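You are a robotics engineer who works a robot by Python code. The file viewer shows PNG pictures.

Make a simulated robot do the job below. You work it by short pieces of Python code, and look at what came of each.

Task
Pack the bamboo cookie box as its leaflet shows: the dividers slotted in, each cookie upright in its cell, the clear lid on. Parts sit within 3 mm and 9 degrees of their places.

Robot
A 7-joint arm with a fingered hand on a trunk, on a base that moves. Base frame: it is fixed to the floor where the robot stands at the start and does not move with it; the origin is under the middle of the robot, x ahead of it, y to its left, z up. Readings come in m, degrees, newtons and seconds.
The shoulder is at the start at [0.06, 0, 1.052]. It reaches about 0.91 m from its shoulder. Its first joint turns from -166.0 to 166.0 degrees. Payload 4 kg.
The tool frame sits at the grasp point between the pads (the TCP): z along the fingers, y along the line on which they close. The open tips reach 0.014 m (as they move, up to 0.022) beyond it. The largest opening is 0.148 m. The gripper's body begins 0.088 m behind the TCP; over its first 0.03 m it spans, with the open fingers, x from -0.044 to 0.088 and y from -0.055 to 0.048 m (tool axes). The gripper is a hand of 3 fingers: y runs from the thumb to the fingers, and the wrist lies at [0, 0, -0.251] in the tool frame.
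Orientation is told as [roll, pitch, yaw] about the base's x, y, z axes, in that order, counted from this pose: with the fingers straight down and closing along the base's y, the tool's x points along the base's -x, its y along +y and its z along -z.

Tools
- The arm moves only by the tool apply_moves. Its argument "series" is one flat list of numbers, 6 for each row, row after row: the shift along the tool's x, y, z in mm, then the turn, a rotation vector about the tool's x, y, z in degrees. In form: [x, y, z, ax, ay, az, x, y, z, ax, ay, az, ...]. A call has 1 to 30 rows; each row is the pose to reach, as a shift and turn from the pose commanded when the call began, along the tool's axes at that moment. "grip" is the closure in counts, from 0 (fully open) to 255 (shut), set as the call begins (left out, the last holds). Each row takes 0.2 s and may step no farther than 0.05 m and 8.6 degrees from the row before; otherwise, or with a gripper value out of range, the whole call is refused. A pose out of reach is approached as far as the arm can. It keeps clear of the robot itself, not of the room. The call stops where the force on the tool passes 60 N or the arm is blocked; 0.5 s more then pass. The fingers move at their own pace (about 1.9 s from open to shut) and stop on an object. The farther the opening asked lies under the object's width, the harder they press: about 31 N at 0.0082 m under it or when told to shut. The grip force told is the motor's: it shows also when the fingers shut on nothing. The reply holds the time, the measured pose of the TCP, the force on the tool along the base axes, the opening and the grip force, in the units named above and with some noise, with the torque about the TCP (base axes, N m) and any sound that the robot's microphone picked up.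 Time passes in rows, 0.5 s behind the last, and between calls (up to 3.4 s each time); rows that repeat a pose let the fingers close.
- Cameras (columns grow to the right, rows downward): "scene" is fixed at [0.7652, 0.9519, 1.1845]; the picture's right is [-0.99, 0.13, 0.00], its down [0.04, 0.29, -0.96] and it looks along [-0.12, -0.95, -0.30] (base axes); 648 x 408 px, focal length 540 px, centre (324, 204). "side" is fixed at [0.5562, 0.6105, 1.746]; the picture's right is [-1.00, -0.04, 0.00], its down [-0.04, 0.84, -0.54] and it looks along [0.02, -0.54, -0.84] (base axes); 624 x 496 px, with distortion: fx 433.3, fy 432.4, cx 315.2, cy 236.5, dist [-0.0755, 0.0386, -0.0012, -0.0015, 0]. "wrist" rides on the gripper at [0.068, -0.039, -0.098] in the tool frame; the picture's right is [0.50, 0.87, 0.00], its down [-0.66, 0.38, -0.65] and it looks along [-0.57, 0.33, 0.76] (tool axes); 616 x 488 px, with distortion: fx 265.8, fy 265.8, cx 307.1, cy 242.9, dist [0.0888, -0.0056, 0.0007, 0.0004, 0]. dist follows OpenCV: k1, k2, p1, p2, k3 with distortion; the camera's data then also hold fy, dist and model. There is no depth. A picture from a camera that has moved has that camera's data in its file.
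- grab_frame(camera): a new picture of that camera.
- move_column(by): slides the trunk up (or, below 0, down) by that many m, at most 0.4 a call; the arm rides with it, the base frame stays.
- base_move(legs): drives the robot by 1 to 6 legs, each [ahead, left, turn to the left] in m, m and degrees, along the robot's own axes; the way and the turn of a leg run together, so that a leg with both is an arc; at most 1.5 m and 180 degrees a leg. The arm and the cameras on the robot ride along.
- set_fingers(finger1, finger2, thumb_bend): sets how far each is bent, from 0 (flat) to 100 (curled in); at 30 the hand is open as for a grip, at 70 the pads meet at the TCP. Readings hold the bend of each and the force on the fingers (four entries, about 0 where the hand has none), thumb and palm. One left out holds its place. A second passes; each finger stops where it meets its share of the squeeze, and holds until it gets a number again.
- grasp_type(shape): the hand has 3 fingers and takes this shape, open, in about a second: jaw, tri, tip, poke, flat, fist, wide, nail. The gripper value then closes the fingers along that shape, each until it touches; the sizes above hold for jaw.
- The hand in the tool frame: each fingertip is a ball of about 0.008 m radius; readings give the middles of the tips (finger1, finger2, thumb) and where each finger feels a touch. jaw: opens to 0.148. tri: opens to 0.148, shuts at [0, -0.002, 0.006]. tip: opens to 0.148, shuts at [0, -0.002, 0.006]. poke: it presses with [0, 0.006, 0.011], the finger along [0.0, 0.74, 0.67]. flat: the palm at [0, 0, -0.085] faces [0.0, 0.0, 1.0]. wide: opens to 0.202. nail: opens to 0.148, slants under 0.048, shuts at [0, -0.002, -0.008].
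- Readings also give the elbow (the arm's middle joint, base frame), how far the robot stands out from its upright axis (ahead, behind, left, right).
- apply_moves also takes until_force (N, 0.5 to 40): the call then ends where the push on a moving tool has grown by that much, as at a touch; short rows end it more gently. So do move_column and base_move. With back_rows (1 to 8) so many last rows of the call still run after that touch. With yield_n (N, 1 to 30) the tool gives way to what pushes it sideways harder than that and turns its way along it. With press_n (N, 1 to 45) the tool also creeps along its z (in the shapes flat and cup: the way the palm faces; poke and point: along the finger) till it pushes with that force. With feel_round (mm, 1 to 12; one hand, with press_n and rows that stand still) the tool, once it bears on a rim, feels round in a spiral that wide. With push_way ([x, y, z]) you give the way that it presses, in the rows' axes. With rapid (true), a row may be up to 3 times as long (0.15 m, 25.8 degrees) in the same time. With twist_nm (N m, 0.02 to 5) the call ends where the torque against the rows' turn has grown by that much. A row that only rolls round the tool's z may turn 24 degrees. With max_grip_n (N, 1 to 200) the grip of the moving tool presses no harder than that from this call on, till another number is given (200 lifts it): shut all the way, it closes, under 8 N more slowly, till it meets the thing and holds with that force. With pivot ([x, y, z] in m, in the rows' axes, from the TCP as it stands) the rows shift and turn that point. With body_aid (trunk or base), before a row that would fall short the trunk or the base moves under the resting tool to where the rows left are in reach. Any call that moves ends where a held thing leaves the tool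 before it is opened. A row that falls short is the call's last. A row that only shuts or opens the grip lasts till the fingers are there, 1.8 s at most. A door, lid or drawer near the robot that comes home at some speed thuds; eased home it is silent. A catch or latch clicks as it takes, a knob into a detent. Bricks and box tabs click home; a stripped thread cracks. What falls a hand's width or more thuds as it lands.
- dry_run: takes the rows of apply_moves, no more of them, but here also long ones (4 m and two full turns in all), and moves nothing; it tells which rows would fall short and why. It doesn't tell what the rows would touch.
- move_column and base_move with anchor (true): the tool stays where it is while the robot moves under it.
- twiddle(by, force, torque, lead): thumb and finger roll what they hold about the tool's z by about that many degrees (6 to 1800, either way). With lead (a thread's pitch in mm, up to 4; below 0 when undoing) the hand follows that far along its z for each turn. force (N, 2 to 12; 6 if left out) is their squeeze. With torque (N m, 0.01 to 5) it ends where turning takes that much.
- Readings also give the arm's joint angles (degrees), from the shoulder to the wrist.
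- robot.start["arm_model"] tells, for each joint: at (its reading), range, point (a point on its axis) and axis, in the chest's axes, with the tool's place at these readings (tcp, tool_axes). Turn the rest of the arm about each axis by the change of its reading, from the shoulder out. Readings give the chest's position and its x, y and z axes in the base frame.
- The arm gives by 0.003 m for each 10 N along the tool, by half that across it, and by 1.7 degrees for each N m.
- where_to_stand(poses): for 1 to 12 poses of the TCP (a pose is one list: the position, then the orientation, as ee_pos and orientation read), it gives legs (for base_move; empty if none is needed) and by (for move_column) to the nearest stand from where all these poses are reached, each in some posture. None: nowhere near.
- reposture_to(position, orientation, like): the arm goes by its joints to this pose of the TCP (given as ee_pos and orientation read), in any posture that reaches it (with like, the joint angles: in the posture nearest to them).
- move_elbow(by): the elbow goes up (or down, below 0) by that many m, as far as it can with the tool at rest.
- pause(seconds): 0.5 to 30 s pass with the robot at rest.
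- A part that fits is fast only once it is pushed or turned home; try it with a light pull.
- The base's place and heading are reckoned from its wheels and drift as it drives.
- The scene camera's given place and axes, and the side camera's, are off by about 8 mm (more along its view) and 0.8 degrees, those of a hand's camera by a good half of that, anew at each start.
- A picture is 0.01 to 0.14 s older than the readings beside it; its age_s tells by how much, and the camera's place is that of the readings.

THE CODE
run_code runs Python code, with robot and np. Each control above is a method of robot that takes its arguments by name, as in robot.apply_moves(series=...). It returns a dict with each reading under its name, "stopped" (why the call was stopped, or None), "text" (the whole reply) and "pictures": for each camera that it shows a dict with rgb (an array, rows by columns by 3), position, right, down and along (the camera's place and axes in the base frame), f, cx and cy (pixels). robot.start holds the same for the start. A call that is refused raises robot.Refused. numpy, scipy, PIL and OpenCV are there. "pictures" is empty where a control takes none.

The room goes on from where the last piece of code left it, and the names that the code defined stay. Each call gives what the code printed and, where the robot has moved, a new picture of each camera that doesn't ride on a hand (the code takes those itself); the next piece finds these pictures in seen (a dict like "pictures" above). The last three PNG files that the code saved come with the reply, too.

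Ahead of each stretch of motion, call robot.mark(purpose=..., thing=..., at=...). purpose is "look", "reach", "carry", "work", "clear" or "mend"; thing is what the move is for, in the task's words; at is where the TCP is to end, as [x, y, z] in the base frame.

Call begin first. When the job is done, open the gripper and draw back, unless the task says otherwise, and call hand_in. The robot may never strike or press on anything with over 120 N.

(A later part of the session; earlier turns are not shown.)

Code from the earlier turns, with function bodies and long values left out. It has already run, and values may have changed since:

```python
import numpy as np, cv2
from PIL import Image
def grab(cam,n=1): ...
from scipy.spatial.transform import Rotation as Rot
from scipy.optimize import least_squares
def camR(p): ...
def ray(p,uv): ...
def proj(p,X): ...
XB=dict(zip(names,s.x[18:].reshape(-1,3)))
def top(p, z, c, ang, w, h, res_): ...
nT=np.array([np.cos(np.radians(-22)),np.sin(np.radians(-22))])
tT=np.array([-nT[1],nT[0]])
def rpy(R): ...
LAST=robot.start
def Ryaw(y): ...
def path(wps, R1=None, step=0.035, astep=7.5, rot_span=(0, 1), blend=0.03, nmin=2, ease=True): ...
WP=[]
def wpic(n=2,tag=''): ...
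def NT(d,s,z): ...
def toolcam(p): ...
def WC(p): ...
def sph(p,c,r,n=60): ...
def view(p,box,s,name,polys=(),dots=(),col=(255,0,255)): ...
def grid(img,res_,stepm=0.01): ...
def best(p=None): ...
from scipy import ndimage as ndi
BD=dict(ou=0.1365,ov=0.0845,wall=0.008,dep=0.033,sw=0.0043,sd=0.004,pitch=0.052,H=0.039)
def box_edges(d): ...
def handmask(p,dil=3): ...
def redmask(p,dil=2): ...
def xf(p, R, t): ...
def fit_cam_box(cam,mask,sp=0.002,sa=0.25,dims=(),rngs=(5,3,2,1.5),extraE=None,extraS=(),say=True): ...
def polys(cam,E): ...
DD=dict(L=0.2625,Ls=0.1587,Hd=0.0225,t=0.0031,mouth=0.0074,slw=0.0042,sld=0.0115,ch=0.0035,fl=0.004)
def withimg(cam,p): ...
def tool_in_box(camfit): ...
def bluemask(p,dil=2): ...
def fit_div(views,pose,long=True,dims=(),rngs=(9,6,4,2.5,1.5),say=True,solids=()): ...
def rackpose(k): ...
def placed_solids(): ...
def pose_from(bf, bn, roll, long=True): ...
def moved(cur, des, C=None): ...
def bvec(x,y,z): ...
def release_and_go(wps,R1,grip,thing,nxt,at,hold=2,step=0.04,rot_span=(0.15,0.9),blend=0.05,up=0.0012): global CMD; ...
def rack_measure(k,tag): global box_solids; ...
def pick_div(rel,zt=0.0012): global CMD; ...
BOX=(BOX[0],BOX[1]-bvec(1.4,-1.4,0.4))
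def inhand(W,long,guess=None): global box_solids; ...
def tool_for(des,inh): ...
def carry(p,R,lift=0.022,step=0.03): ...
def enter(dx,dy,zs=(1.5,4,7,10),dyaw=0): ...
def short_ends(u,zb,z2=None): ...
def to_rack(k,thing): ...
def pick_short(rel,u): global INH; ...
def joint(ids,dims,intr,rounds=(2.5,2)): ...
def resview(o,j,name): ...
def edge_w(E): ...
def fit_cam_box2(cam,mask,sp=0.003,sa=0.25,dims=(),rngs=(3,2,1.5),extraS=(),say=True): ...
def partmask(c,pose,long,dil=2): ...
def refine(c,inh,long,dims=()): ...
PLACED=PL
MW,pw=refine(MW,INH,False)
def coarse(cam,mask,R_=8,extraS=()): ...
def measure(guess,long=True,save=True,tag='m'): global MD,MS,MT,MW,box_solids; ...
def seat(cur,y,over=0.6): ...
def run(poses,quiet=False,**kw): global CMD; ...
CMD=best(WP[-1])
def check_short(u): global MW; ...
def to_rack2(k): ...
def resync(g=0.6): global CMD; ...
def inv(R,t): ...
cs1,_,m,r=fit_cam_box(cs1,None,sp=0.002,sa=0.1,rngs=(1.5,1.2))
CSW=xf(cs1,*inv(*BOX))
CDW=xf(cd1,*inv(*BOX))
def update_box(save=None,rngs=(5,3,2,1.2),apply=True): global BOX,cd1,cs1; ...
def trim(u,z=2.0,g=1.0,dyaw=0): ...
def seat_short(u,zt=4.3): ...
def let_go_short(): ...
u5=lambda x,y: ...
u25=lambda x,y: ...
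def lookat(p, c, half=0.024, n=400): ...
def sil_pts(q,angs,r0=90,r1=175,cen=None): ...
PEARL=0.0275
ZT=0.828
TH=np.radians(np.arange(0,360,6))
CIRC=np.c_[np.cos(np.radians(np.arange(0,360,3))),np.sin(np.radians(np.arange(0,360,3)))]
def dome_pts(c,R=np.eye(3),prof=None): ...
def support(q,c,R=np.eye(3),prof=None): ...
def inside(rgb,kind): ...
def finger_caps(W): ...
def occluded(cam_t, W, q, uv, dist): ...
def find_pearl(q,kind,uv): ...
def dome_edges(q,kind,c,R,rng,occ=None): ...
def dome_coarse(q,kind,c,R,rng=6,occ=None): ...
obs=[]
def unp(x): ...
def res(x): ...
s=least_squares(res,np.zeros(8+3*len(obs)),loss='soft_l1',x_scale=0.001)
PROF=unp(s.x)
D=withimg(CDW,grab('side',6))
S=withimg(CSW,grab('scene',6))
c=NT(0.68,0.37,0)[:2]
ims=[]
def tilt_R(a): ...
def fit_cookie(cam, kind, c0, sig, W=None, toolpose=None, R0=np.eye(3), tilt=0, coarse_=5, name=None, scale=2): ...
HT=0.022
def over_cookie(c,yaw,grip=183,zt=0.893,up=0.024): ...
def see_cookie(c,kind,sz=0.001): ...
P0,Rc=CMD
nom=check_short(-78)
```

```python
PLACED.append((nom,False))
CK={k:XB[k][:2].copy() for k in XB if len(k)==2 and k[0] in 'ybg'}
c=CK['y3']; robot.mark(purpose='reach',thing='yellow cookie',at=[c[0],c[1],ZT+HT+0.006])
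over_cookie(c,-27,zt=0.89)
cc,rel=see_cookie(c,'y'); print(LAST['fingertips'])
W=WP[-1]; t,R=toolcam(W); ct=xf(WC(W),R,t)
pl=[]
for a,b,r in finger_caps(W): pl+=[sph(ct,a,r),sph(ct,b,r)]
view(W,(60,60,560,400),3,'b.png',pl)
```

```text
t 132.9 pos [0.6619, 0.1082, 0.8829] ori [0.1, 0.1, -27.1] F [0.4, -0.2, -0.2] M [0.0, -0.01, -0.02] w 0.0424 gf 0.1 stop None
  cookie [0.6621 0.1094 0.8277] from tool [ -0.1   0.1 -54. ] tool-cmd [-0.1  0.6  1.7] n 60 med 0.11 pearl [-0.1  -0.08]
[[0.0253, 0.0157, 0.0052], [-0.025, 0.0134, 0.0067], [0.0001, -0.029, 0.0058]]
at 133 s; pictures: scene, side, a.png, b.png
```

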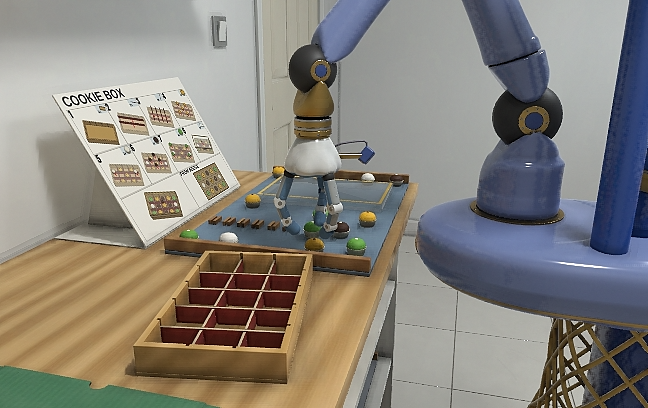

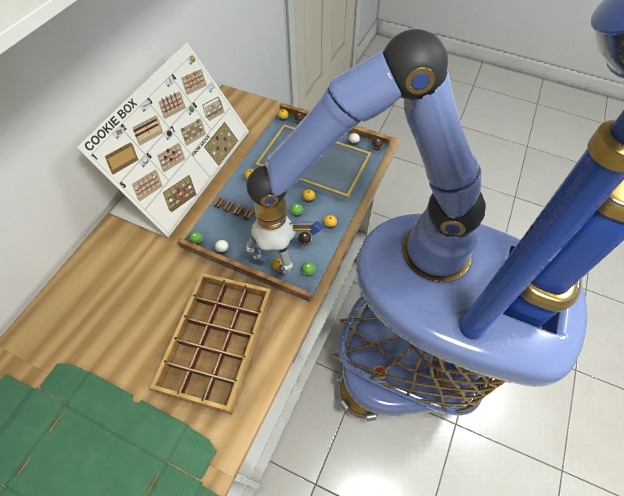

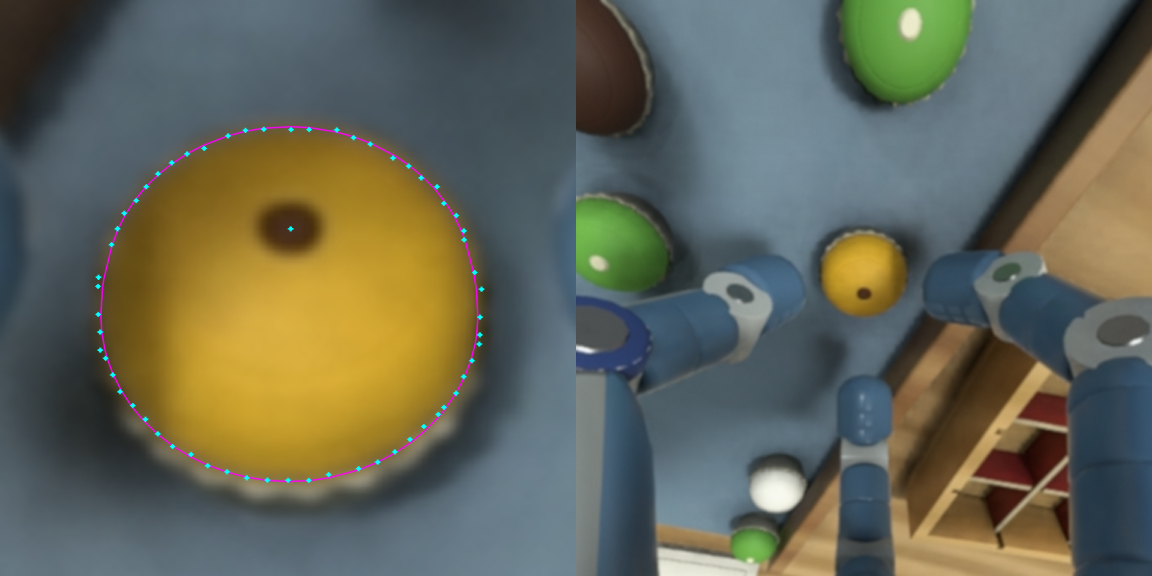

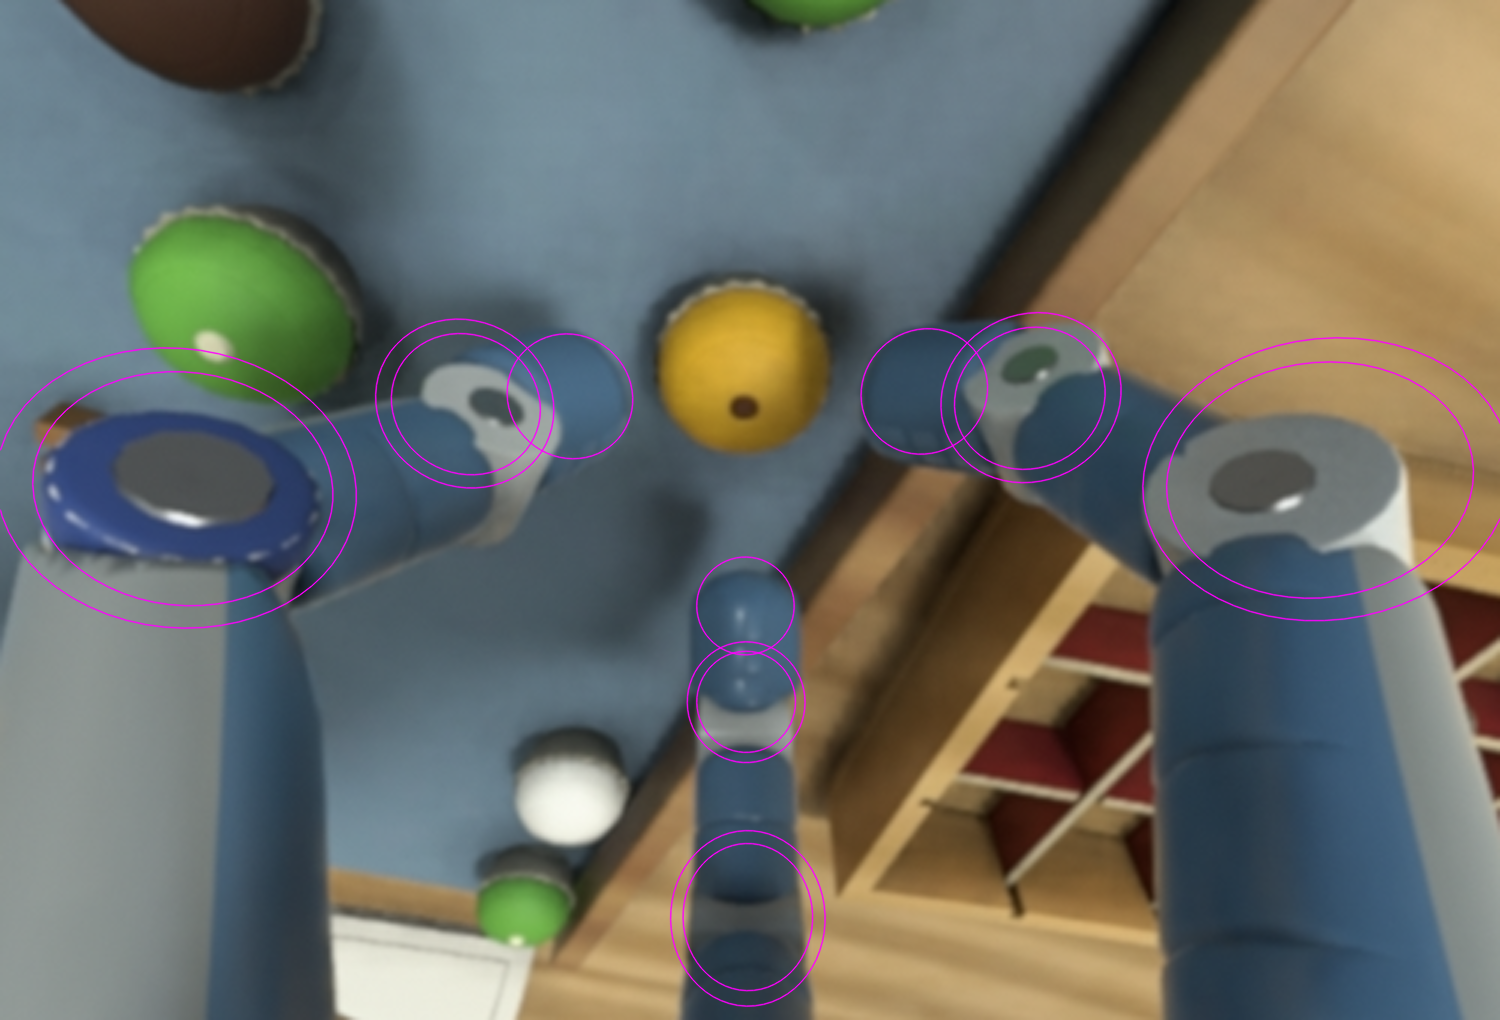

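```python
def grip_cookie(rel,ht=None,grip=222,f=4,off=(0,0)):
    ht=HT if ht is None else ht
    G=CMD[0]+rel+[off[0],off[1],ht+0.006]; w=G.copy(); w[2]+=0.012
    run(path([w,G],step=0.011,blend=0.008),quiet=True)
    run([CMD]*2,grip=grip,max_grip_n=f)
    print('  tips',LAST['fingertips'],LAST['finger forces'])
def in_hand(kind,g=None,name='a.png'):
    W=wpic(3,'inh'); t,R=toolcam(W); cam=dict(WC(W)); cam['position']=cam['position']-t
    g=np.array([0,0,-HT-0.0055]) if g is None else g
    c,Rk,info,img=fit_cookie(cam,kind,g,[0.001,0.001,0.003],W,(np.zeros(3),R),tilt=5,coarse_=3)
    print('  in hand (base axes)',np.round(c*1000,1),'mid',np.round((c+Rk@[0,0,0.014])*1000,1),'tilt',np.round(np.degrees(Rk[:2,2]),1),info)
    if name: Image.fromarray(np.hstack([img,cv2.resize(W['rgb'][50:338,164:452],(576,576),interpolation=cv2.INTER_CUBIC)])).save(name)
    return R.T@Rk,R.T@c
grip_cookie(rel)
IH=in_hand('y')
S=withimg(CSW,grab('scene',4)); Image.fromarray(lookat(S,cc+[0,0,0.03],0.06,800)['rgb']).save('b.png')
```

```text
t 134.9 pos [0.6625, 0.1093, 0.8547] ori [0.0, 0.2, -27.1] F [0.4, -0.1, 0.7] M [0.01, -0.01, 0.0] w 0.0297 gf 3.4 stop None
  | ['mean force: [0.14, 0.01, 0.16]', 'touch: [[0.0138, 0.007, 0.0075], [-0.0143, 0.0068, 0.0081], [-0.0013, -0.0171, 0.0078]]']
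  tips [[0.018, 0.0108, 0.0045], [-0.018, 0.0098, 0.0055], [-0.0009, -0.0222, 0.0052]] [1.9, 1.9, 0.1, 0.0, 1.7, 0.0]
  in hand (base axes) [  1.1  -0.8 -27.1] mid [  1.1  -0.8 -13.1] tilt [-0.1  0.2] n 41 med 0.08 pearl [ 0.   -0.06]
at 135 s; pictures: scene, side, a.png, b.png
```

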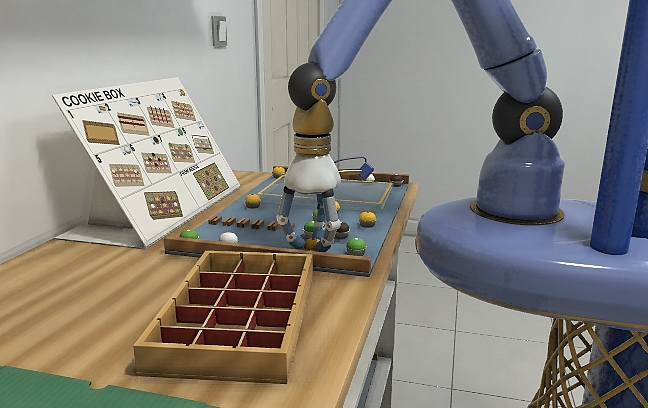

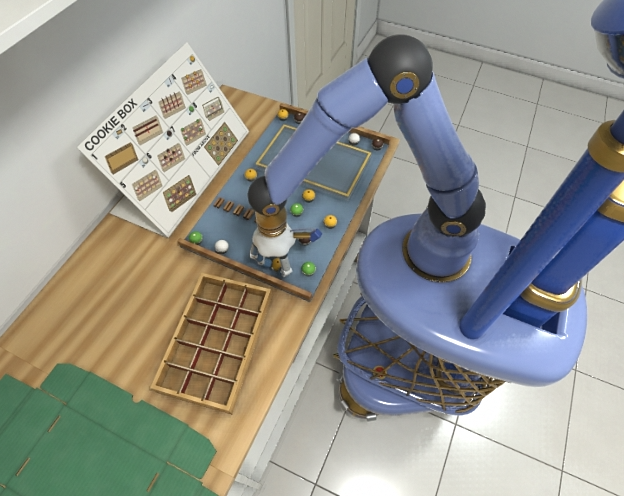

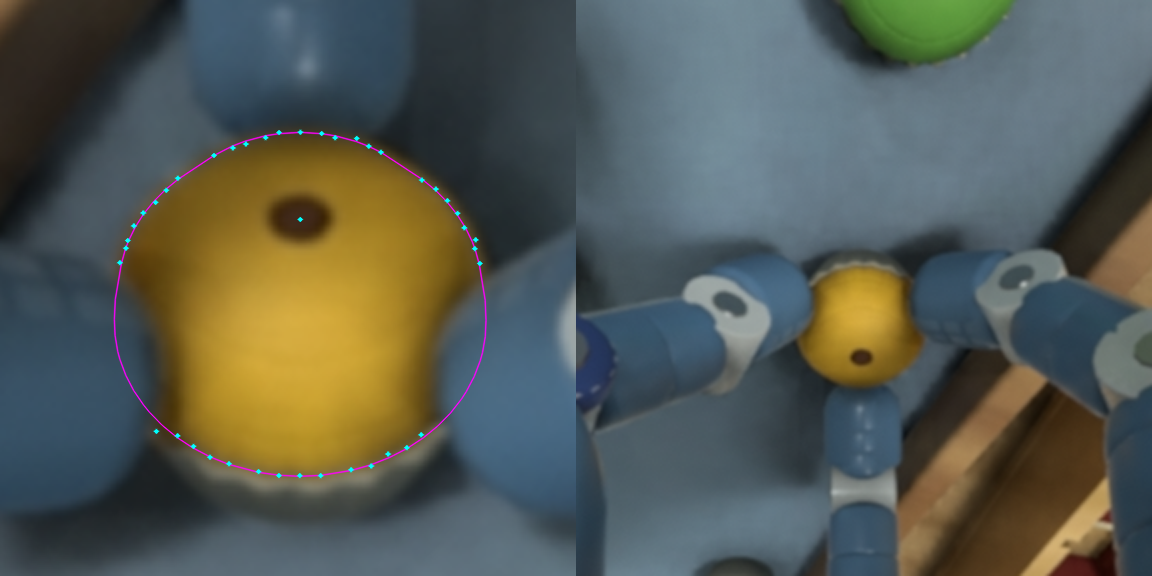

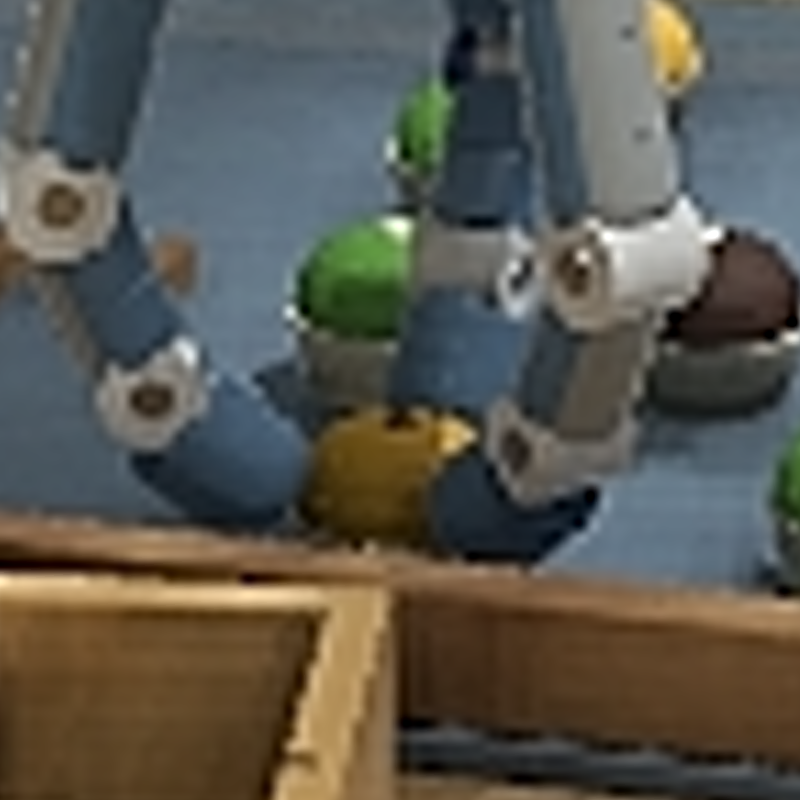

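```python
T=BOX[1]+bvec(0,0,3); robot.mark(purpose='carry',thing='yellow cookie',at=T.tolist())
run(path([CMD[0]+[0,0,0.010]],step=0.006))
print(LAST['fingertips'],LAST['finger forces'])
IH=in_hand('y')
```

```text
t 136.0 pos [0.6606, 0.1092, 0.8626] ori [0.0, 0.2, -27.1] F [0.3, 1.1, 0.5] M [0.0, -0.01, 0.01] w 0.024 gf 4.2 stop stopped in row 2: the held thing left the tool; the commanded pose is now the measured one
  | ['touch: [[0.0102, 0.0074, 0.0121], [-0.0105, 0.0067, 0.0131], -]']
[[0.0133, 0.0084, 0.0038], [-0.0133, 0.0073, 0.004], [0.0002, -0.0178, 0.0051]] [0.5, 0.6, 0.1, 0.1, 0.0, 0.0]
  in hand (base axes) [  1.2  -0.5 -34.8] mid [  1.   -0.7 -20.8] tilt [-0.7 -0.7] n 23 med 0.14 pearl [-0.03 -0.09]
at 136 s; pictures: scene, side, a.png
```

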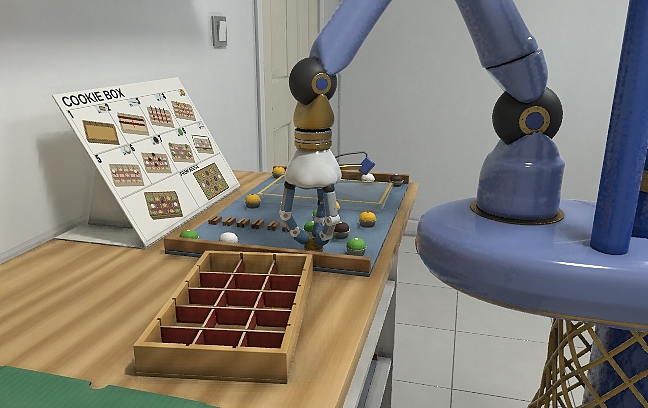

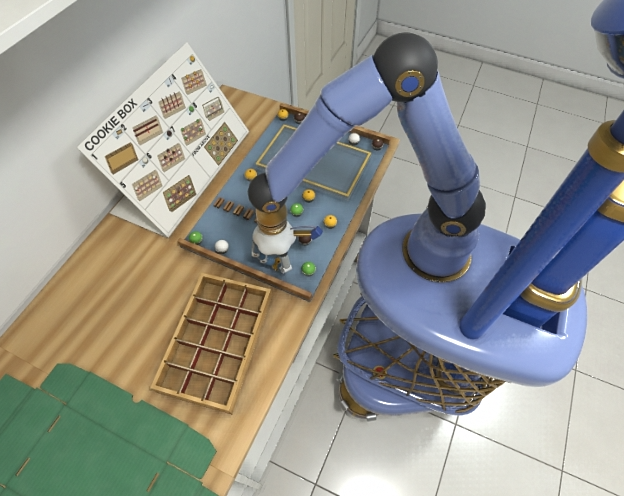

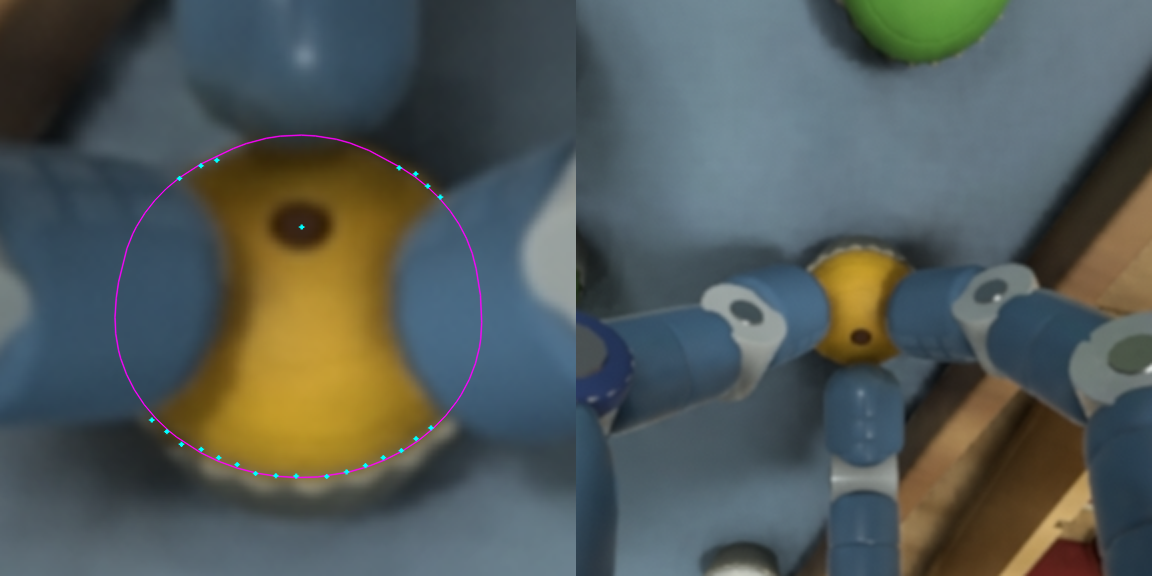

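```python
HT=0.0172
P0,Rc=CMD; G=np.array([P0[0],P0[1],P0[2]-(0.0348-HT-0.0058)]); print(P0,G)
robot.mark(purpose='mend',thing='yellow cookie',at=G.tolist())
Rc=Ryaw(-27)
run([(P0+(G-P0)*s,Rc) for s in(0,0.2,0.6,0.9,1)],grip=190)
IH=in_hand('y',name=None)
run([CMD]*2,grip=212,max_grip_n=4)
print(LAST['fingertips'],LAST['finger forces'])
IH=in_hand('y')
```

```text
[0.6608934  0.10938959 0.86322529] [0.6608934  0.10938959 0.85142529]
t 137.3 pos [0.6611, 0.1101, 0.8518] ori [0.0, 0.2, -27.1] F [-0.8, 0.5, -0.3] M [-0.02, 0.0, 0.02] w 0.0362 gf 0.0 stop None
  in hand (base axes) [  0.9  -1.5 -23.6] mid [ 0.6 -1.5 -9.6] tilt [-0.9 -0. ] n 59 med 0.10 pearl [ 0.03 -0.04]
t 138.3 pos [0.6612, 0.1101, 0.852] ori [0.0, 0.1, -27.1] F [-0.2, 0.1, 0.3] M [-0.02, -0.02, -0.02] w 0.028 gf 4.1 stop None
  | ['mean force: [0.14, -0.1, 0.02]', 'touch: [[0.0143, 0.0086, 0.0076], [-0.0139, 0.0078, 0.0063], [-0.0006, -0.0144, 0.0058]]']
[[0.02, 0.0113, 0.0066], [-0.02, 0.0103, 0.005], [0.0001, -0.021, 0.0061]] [3.6, 3.2, 0.0, 0.0, 3.9, 0.0]
  in hand (base axes) [  1.6   0.2 -22.6] mid [ 1.6  0.7 -8.7] tilt [0.1 1.7] n 43 med 0.09 pearl [-0.01 -0.11]
at 138 s; pictures: scene, side, a.png
```

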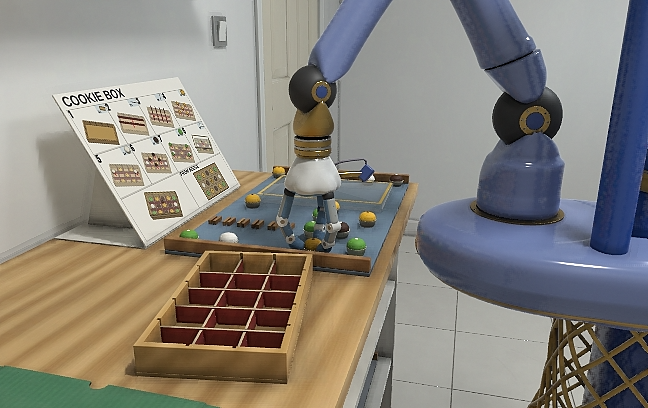

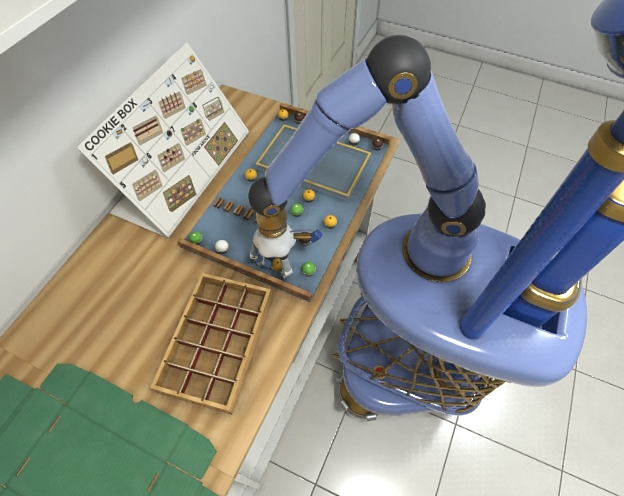

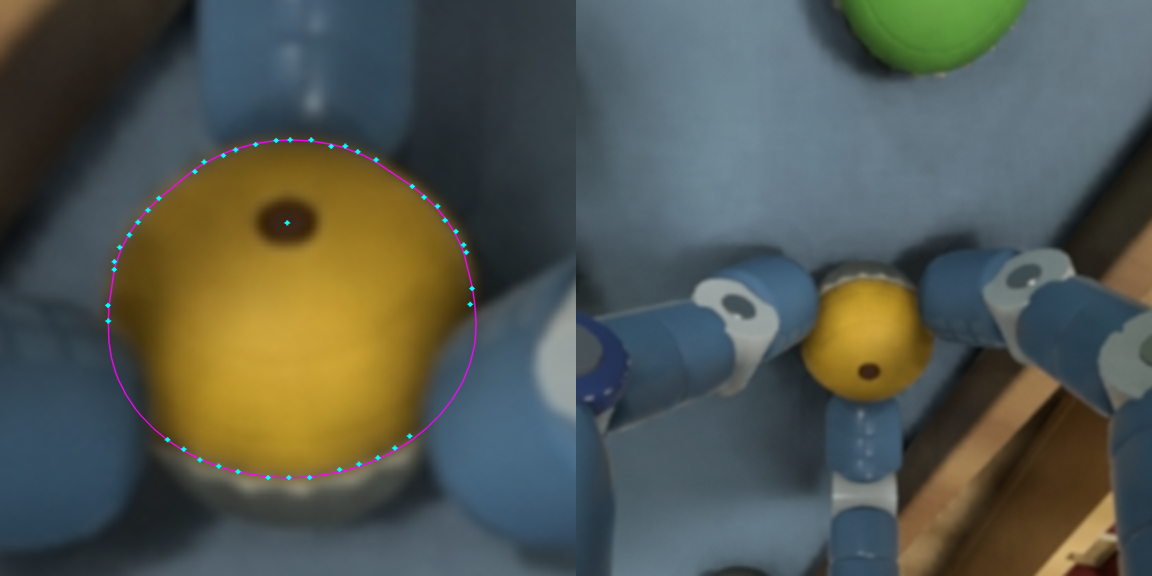

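```python
robot.mark(purpose='carry',thing='yellow cookie',at=(BOX[1]+bvec(0,0,3)).tolist())
run(path([CMD[0]+[0,0,0.018]],step=0.008))
print(LAST['fingertips'],LAST['finger forces'])
IH=in_hand('y')
```

```text
t 139.3 pos [0.6606, 0.1094, 0.8696] ori [0.1, 0.1, -27.1] F [0.2, 0.0, 0.0] M [0.01, -0.02, 0.0] w 0.0277 gf 3.9 stop None
  | ['touch: [[0.0138, 0.009, 0.0072], [-0.0143, 0.0078, 0.0067], [-0.0001, -0.0152, 0.0065]]']
[[0.0193, 0.0124, 0.0062], [-0.02, 0.0103, 0.005], [0.0001, -0.021, 0.0061]] [3.7, 3.3, 0.0, 0.1, 3.9, 0.0]
  in hand (base axes) [  1.8   0.3 -22.7] mid [ 1.6  0.8 -8.7] tilt [-0.6  1.8] n 44 med 0.10 pearl [ 0.  -0.1]
at 139 s; pictures: scene, side, a.png
```

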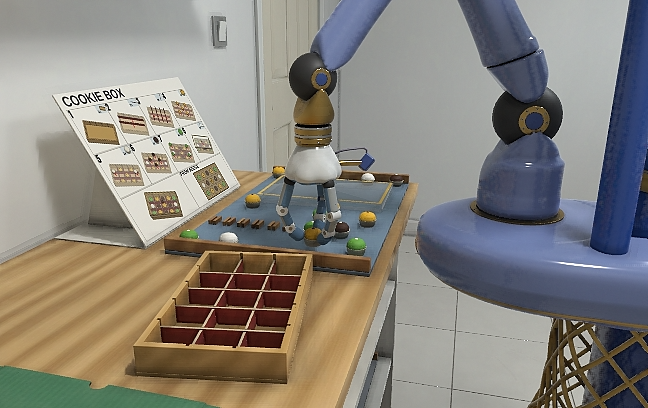

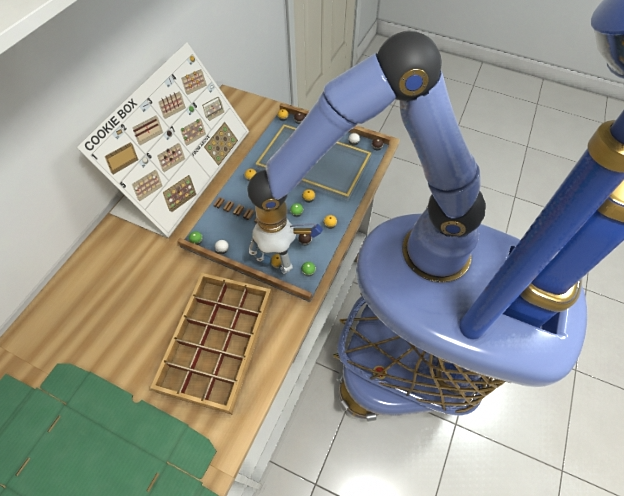

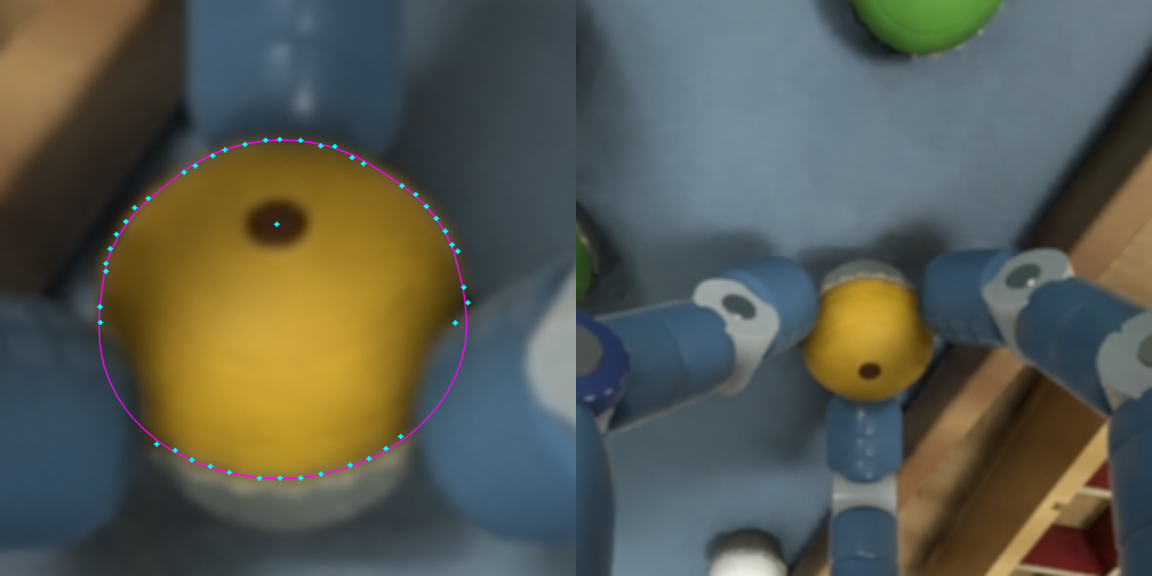

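```python
CELLS=[]  # (kind, x, y) in mm of the cookies in the box
FLOOR=-BD['dep']
def cookie_mask(cam,c,R=np.eye(3),dil=4):
    pr=np.vstack([PROF,[[0.014,0],[0.0172,0.014]]]); X=dome_pts(c,R,pr); m=np.zeros(cam['rgb'].shape[:2],np.uint8)
    if (((X-cam['position'])@camR(cam))[:,2]<0.02).any(): return m>0
    uv=proj(cam,X)
    if np.abs(uv).max()>3000: return m>0
    cv2.fillConvexPoly(m,cv2.convexHull(np.round(uv).astype(np.int32)),1); return ndi.binary_dilation(m>0,iterations=dil)
def cam_in_box(W,held=None,extra=()):
    c=xf(WC(W),*BOX); t,R=toolcam(W); ct=xf(WC(W),R,t)
    def base(c,d):
        mk=handmask(W,2)
        if held is not None: mk|=cookie_mask(ct,held[1],held[0])
        for k,x,y in list(CELLS)+list(extra): mk|=cookie_mask(c,np.array([x/1000,y/1000,FLOOR]),dil=d)
        return mk
    mk=base(c,9)|redmask(W,7)
    c,d=coarse(c,mk,6,extraS=placed_solids()); mk=base(c,4)
    c,_,m,r=fit_cam_box(c,mk|redmask(W,7),rngs=(3,2),extraS=placed_solids(),say=False)
    for pp,lg in PLACED: mk|=partmask(c,pp,lg,3)
    c,_,m,r=fit_cam_box2(c,mk,say=False)
    return c,'box n %d med %.2f'%(len(r),np.median(np.abs(r)))
def div_tops():
    E=[]; z=FLOOR+DD['Hd']
    for s in(-1.6,1.6):
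        for x in(-26,26): E.append([[(x+s)/1000,-.128,z],[(x+s)/1000,.128,z]])
        for y in(-78,-26,26,78): E.append([[-.0764,(y+s)/1000,z],[.0764,(y+s)/1000,z]])
    return np.array(E)
def held_in_box(kind,cell,name='a.png'):
    global MW,MT,IH
    IH=in_hand(kind,name=None); W=WP[-1]
    c,info=cam_in_box(W,IH); tt,Rt=tool_in_box(c); MW,MT=c,(tt,Rt)
    Rk=Rt@IH[0]; ck=tt+Rt@IH[1]; mid=ck+Rk@[0,0,0.014]
    print('  tool in box',np.round(tt*1000,1),'minus cmd',np.round((tt-BOX[0].T@(CMD[0]-BOX[1]))*1000,1),'| cookie off',np.round(mid[:2]*1000-cell,1),'base z %.1f'%(ck[2]*1000),'tilt',np.round(np.degrees(Rk[:2,2]),1),info)
    if name:
        P=support(c,ck,Rk)[1]; view(c,(0,0,616,420),2.2,name,polys(c,box_edges(BD))+polys(c,div_tops())+[np.vstack([P,P[:1]])])
    return mid,Rk
def to_cell(cell,yaw,hov=16,bias=(0,0,0),zt=0.897):
    R=Ryaw(yaw); m=R@(IH[1]+IH[0]@[0,0,0.014]); p=BOX[1]+bvec(cell[0],cell[1],hov)-np.r_[m[:2],0]-bvec(*bias)
    a=CMD[0].copy(); w1=a.copy(); w1[2]=zt+0.004; w1[:2]+=(p-a)[:2]*0.03; w2=p.copy(); w2[2]=zt+0.002; w2[:2]-=(p-a)[:2]*0.02
    return run(path([w1,w2,p],R,step=0.04,astep=8,rot_span=(0.1,0.88),blend=0.028))
cell=np.array([0,0]); to_cell(cell,-27,bias=(-1,-2.5,0))
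mid,Rk=held_in_box('y',cell)
S=withimg(cs1,grab('scene',6)); q=lookat(S,mid,0.05,800); ck=mid-Rk@[0,0,0.014]; P=support(q,ck,Rk)[1]
view(q,(0,0,800,800),1,'b.png',[np.vstack([P,P[:1]])]+polys(q,div_tops()),[proj(q,ck+Rk@[0,0,PEARL])])
```

```text
t 141.6 pos [0.7809, 0.2982, 0.8743] ori [-0.1, 0.1, -27.1] F [0.5, 0.3, 0.4] M [0.01, 0.0, 0.02] w 0.0267 gf 4.0 stop None
  | ['touch: [[0.0135, 0.0096, 0.0072], [-0.0149, 0.0085, 0.007], [0.0002, -0.0149, 0.0065]]']
  in hand (base axes) [  1.8   0.2 -23.8] mid [ 2.4  0.6 -9.8] tilt [2.2 1.4] n 42 med 0.09 pearl [-0.   -0.06]
  tool in box [-3.9 -1.3 15.6] minus cmd [-3.4 -2.7 -0.4] | cookie off [-1.7 -0.2] base z -8.2 tilt [1.6 1.8] box n 987 med 0.32
at 142 s; pictures: scene, side, a.png, b.png
```

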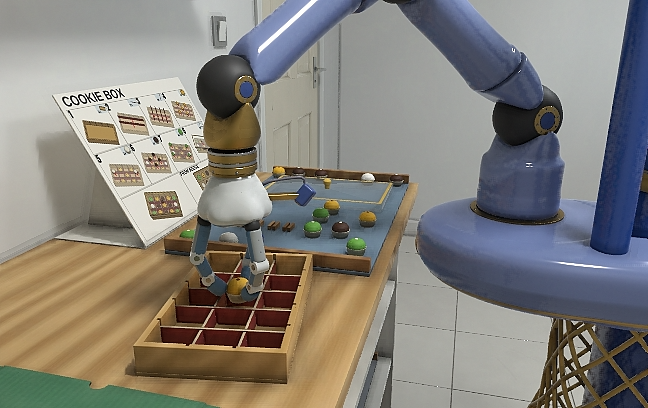

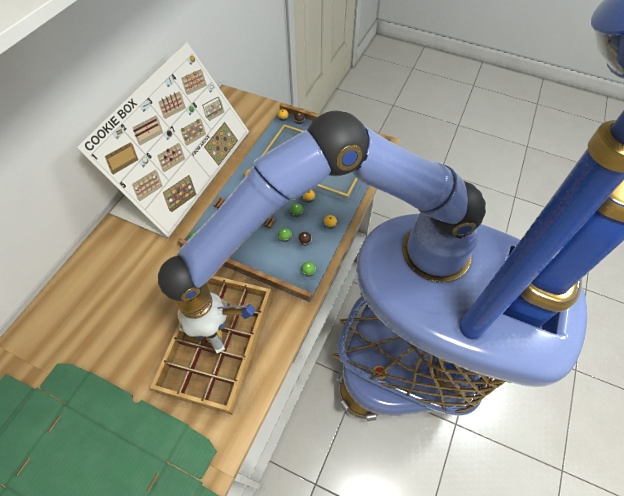

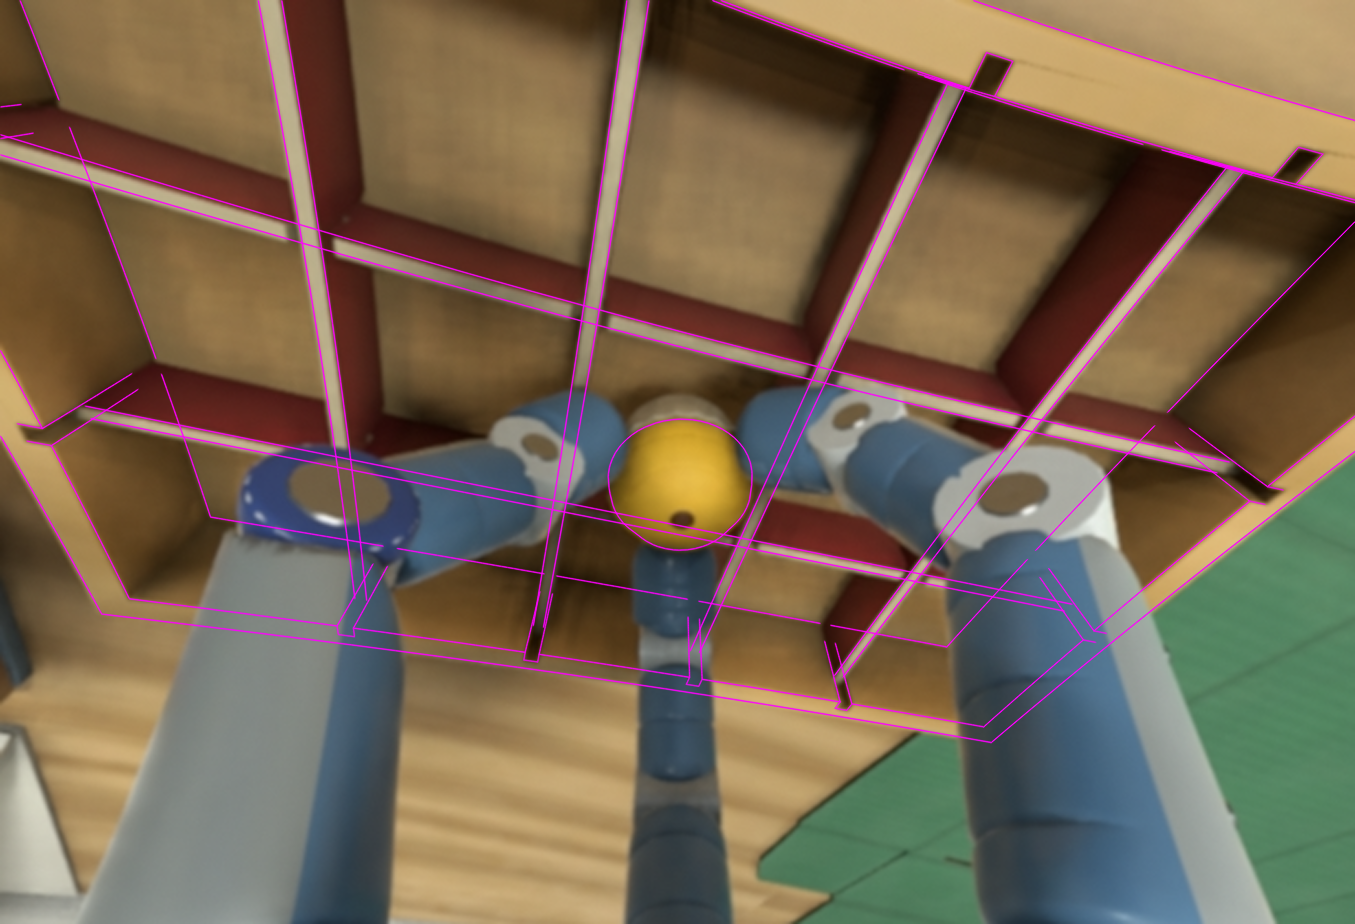

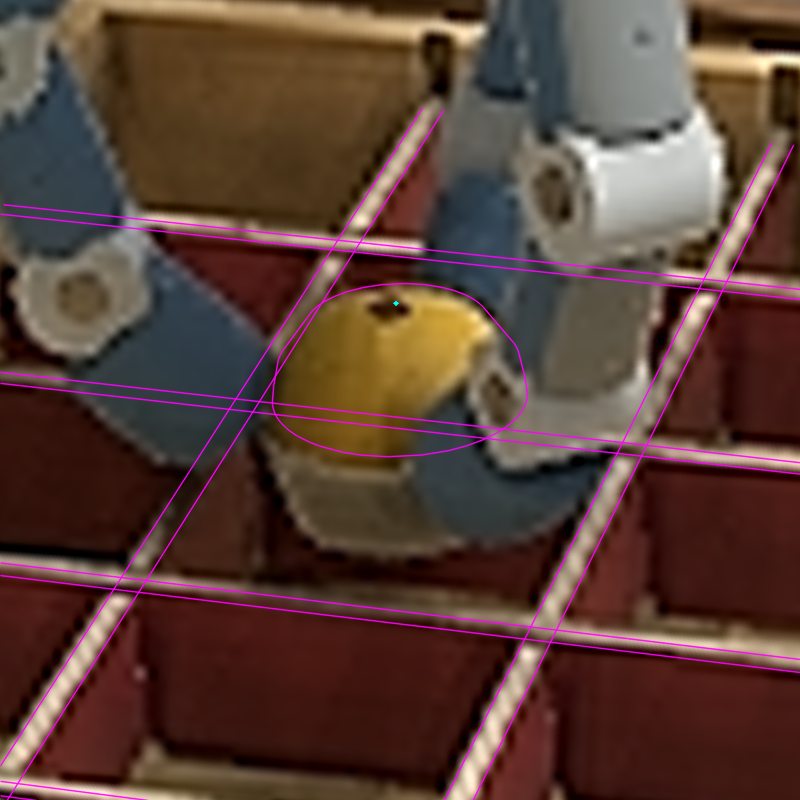

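```python
d=bvec(1.1,0.1,6.0-MT[0][2]*1000); G=CMD[0]+d; w=G.copy(); w[2]+=0.005
run(path([w,G],step=0.005,blend=0.003),until_force=3)
print(LAST['fingertips'],LAST['finger forces'])
mid,Rk=held_in_box('y',cell)
def scene_ck(mid,Rk=np.eye(3),name='b.png',n=800):
    S=withimg(cs1,grab('scene',6)); q=lookat(S,mid,0.05,n); ck=mid-Rk@[0,0,0.014]; P=support(q,ck,Rk)[1]
    return view(q,(0,0,n,n),1,name,[np.vstack([P,P[:1]])]+polys(q,div_tops()),[proj(q,ck+Rk@[0,0,PEARL])])
_=scene_ck(mid,Rk)
```

```text
t 142.3 pos [0.7837, 0.2983, 0.8626] ori [0.0, 0.1, -27.1] F [0.0, 0.1, -0.5] M [0.01, -0.04, 0.03] w 0.0281 gf 4.4 stop None
  | ['touch: [[0.014, 0.008, 0.0073], [-0.0153, 0.0082, 0.0062], [-0.0005, -0.0147, 0.0059]]']
[[0.0191, 0.011, 0.0057], [-0.0199, 0.0108, 0.0058], [0.0001, -0.021, 0.0061]] [4.0, 3.5, 0.1, 0.0, 4.1, 0.1]
  in hand (base axes) [  1.9  -0.2 -23.8] mid [ 2.2  0.2 -9.8] tilt [1.1 1.6] n 42 med 0.13 pearl [ 0.01 -0.04]
  tool in box [-1.6 -0.7  6.3] minus cmd [-2.3 -2.3 -0.1] | cookie off [ 0.6 -0.1] base z -17.5 tilt [0.5 1.8] box n 864 med 0.34
at 142 s; pictures: scene, side, a.png, b.png
```

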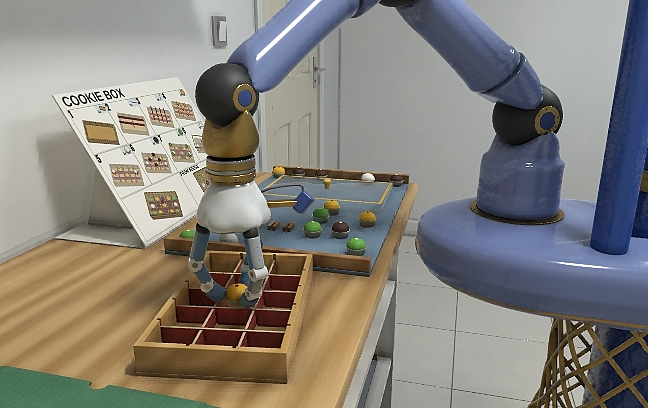

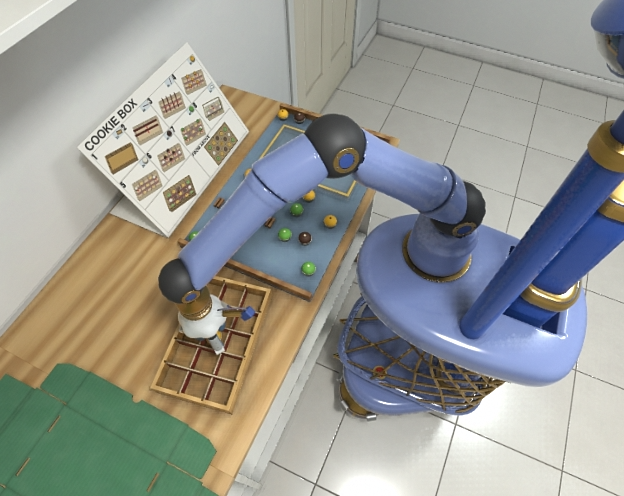

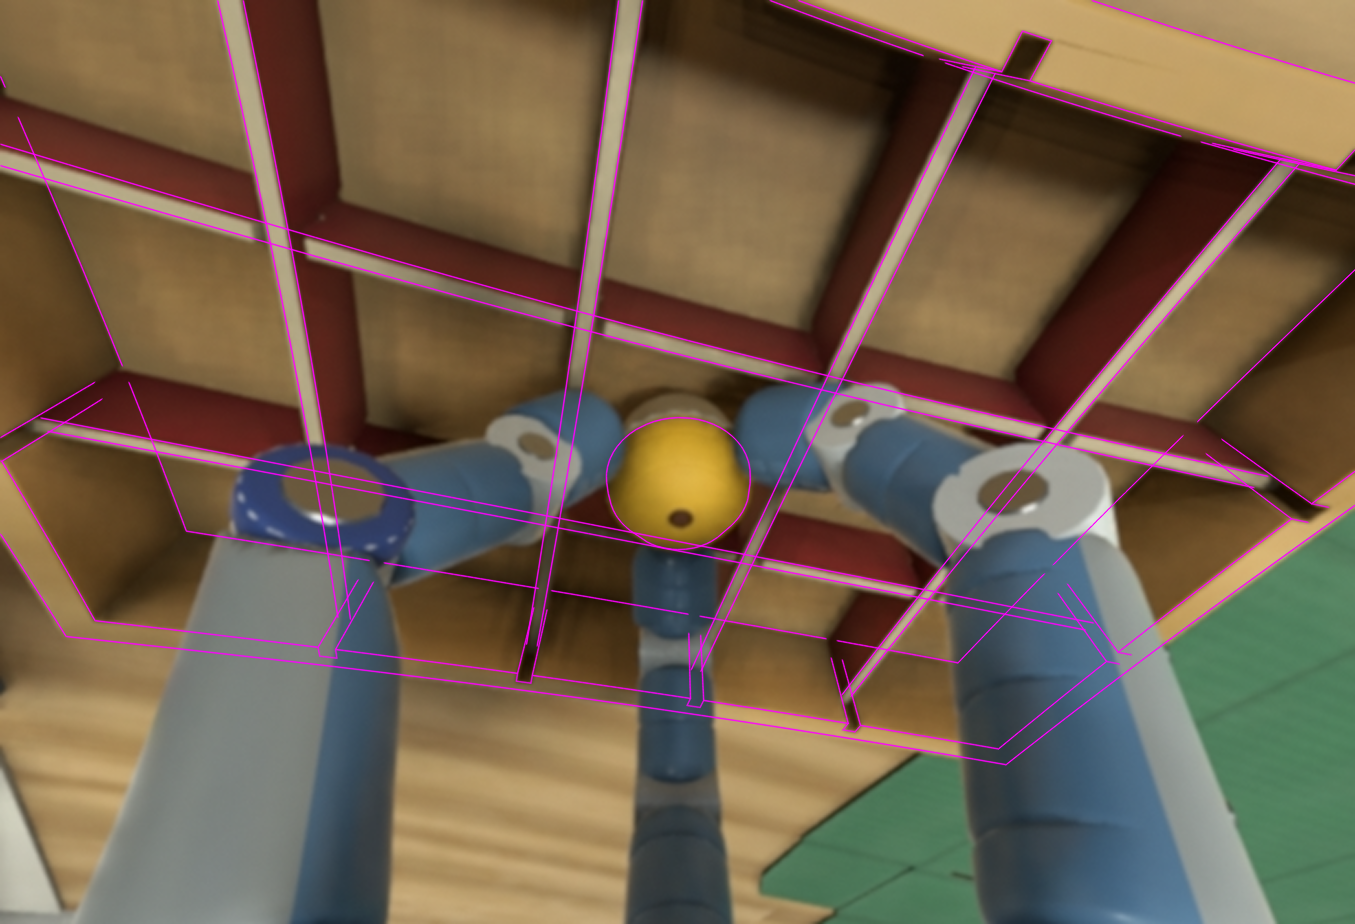

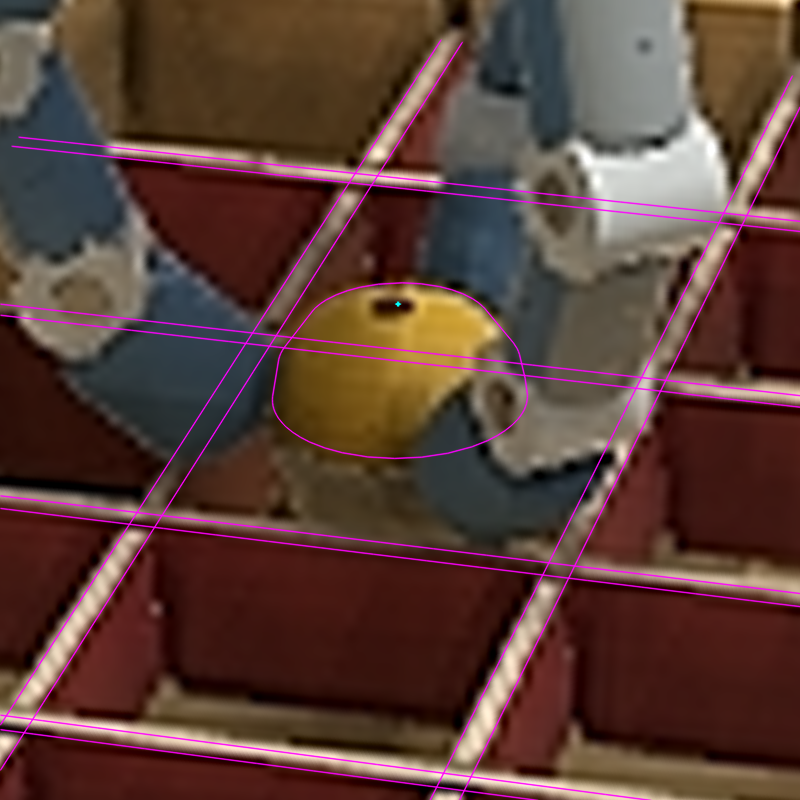

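```python
def placed_ck(kind,cell,name='a.png'):
    global MW,MT
    W=wpic(3,'pl'); c,info=cam_in_box(W,None,[(kind,cell[0],cell[1])]); tt,Rt=tool_in_box(c); MW,MT=c,(tt,Rt)
    ck,Rk,i2,img=fit_cookie(c,kind,[cell[0]/1000,cell[1]/1000,FLOOR],[0.02,0.02,0.0002],W,(tt,Rt),tilt=0,coarse_=8)
    print('  placed off',np.round(ck[:2]*1000-cell,1),i2,'| tool',np.round(tt*1000,1),info)
    q=top(c,FLOOR+PEARL,np.array(cell)/1000,0,0.072,0.072,0.000125)
    if name: Image.fromarray(np.hstack([img,grid(q,0.000125,0.003)])).save(name)
    return ck
P0,Rc=CMD; robot.mark(purpose='clear',thing='yellow cookie',at=(P0+[0,0,0.025]).tolist())
run([CMD]*2,grip=199)
print(LAST['fingertips'],LAST['finger forces'])
ck=placed_ck('y',cell); _=scene_ck(ck+[0,0,0.014])
```

```text
t 143.4 pos [0.7835, 0.2983, 0.8626] ori [0.0, 0.1, -27.1] F [-0.1, 0.2, 0.4] M [0.03, 0.02, 0.01] w 0.0314 gf 0.1 stop None
  | ['mean force: [-0.04, 0.11, -0.16]']
[[0.0206, 0.0116, 0.0056], [-0.0209, 0.0121, 0.0062], [-0.0002, -0.0243, 0.0063]] [0.1, 0.0, 0.1, 0.0, 0.3, 0.1]
  placed off [ 1.5 -5.7] n 47 med 0.12 pearl [-0.02 -0.04] | tool [-1.8 -0.7  6.3] box n 868 med 0.35
at 143 s; pictures: scene, side, a.png, b.png
```

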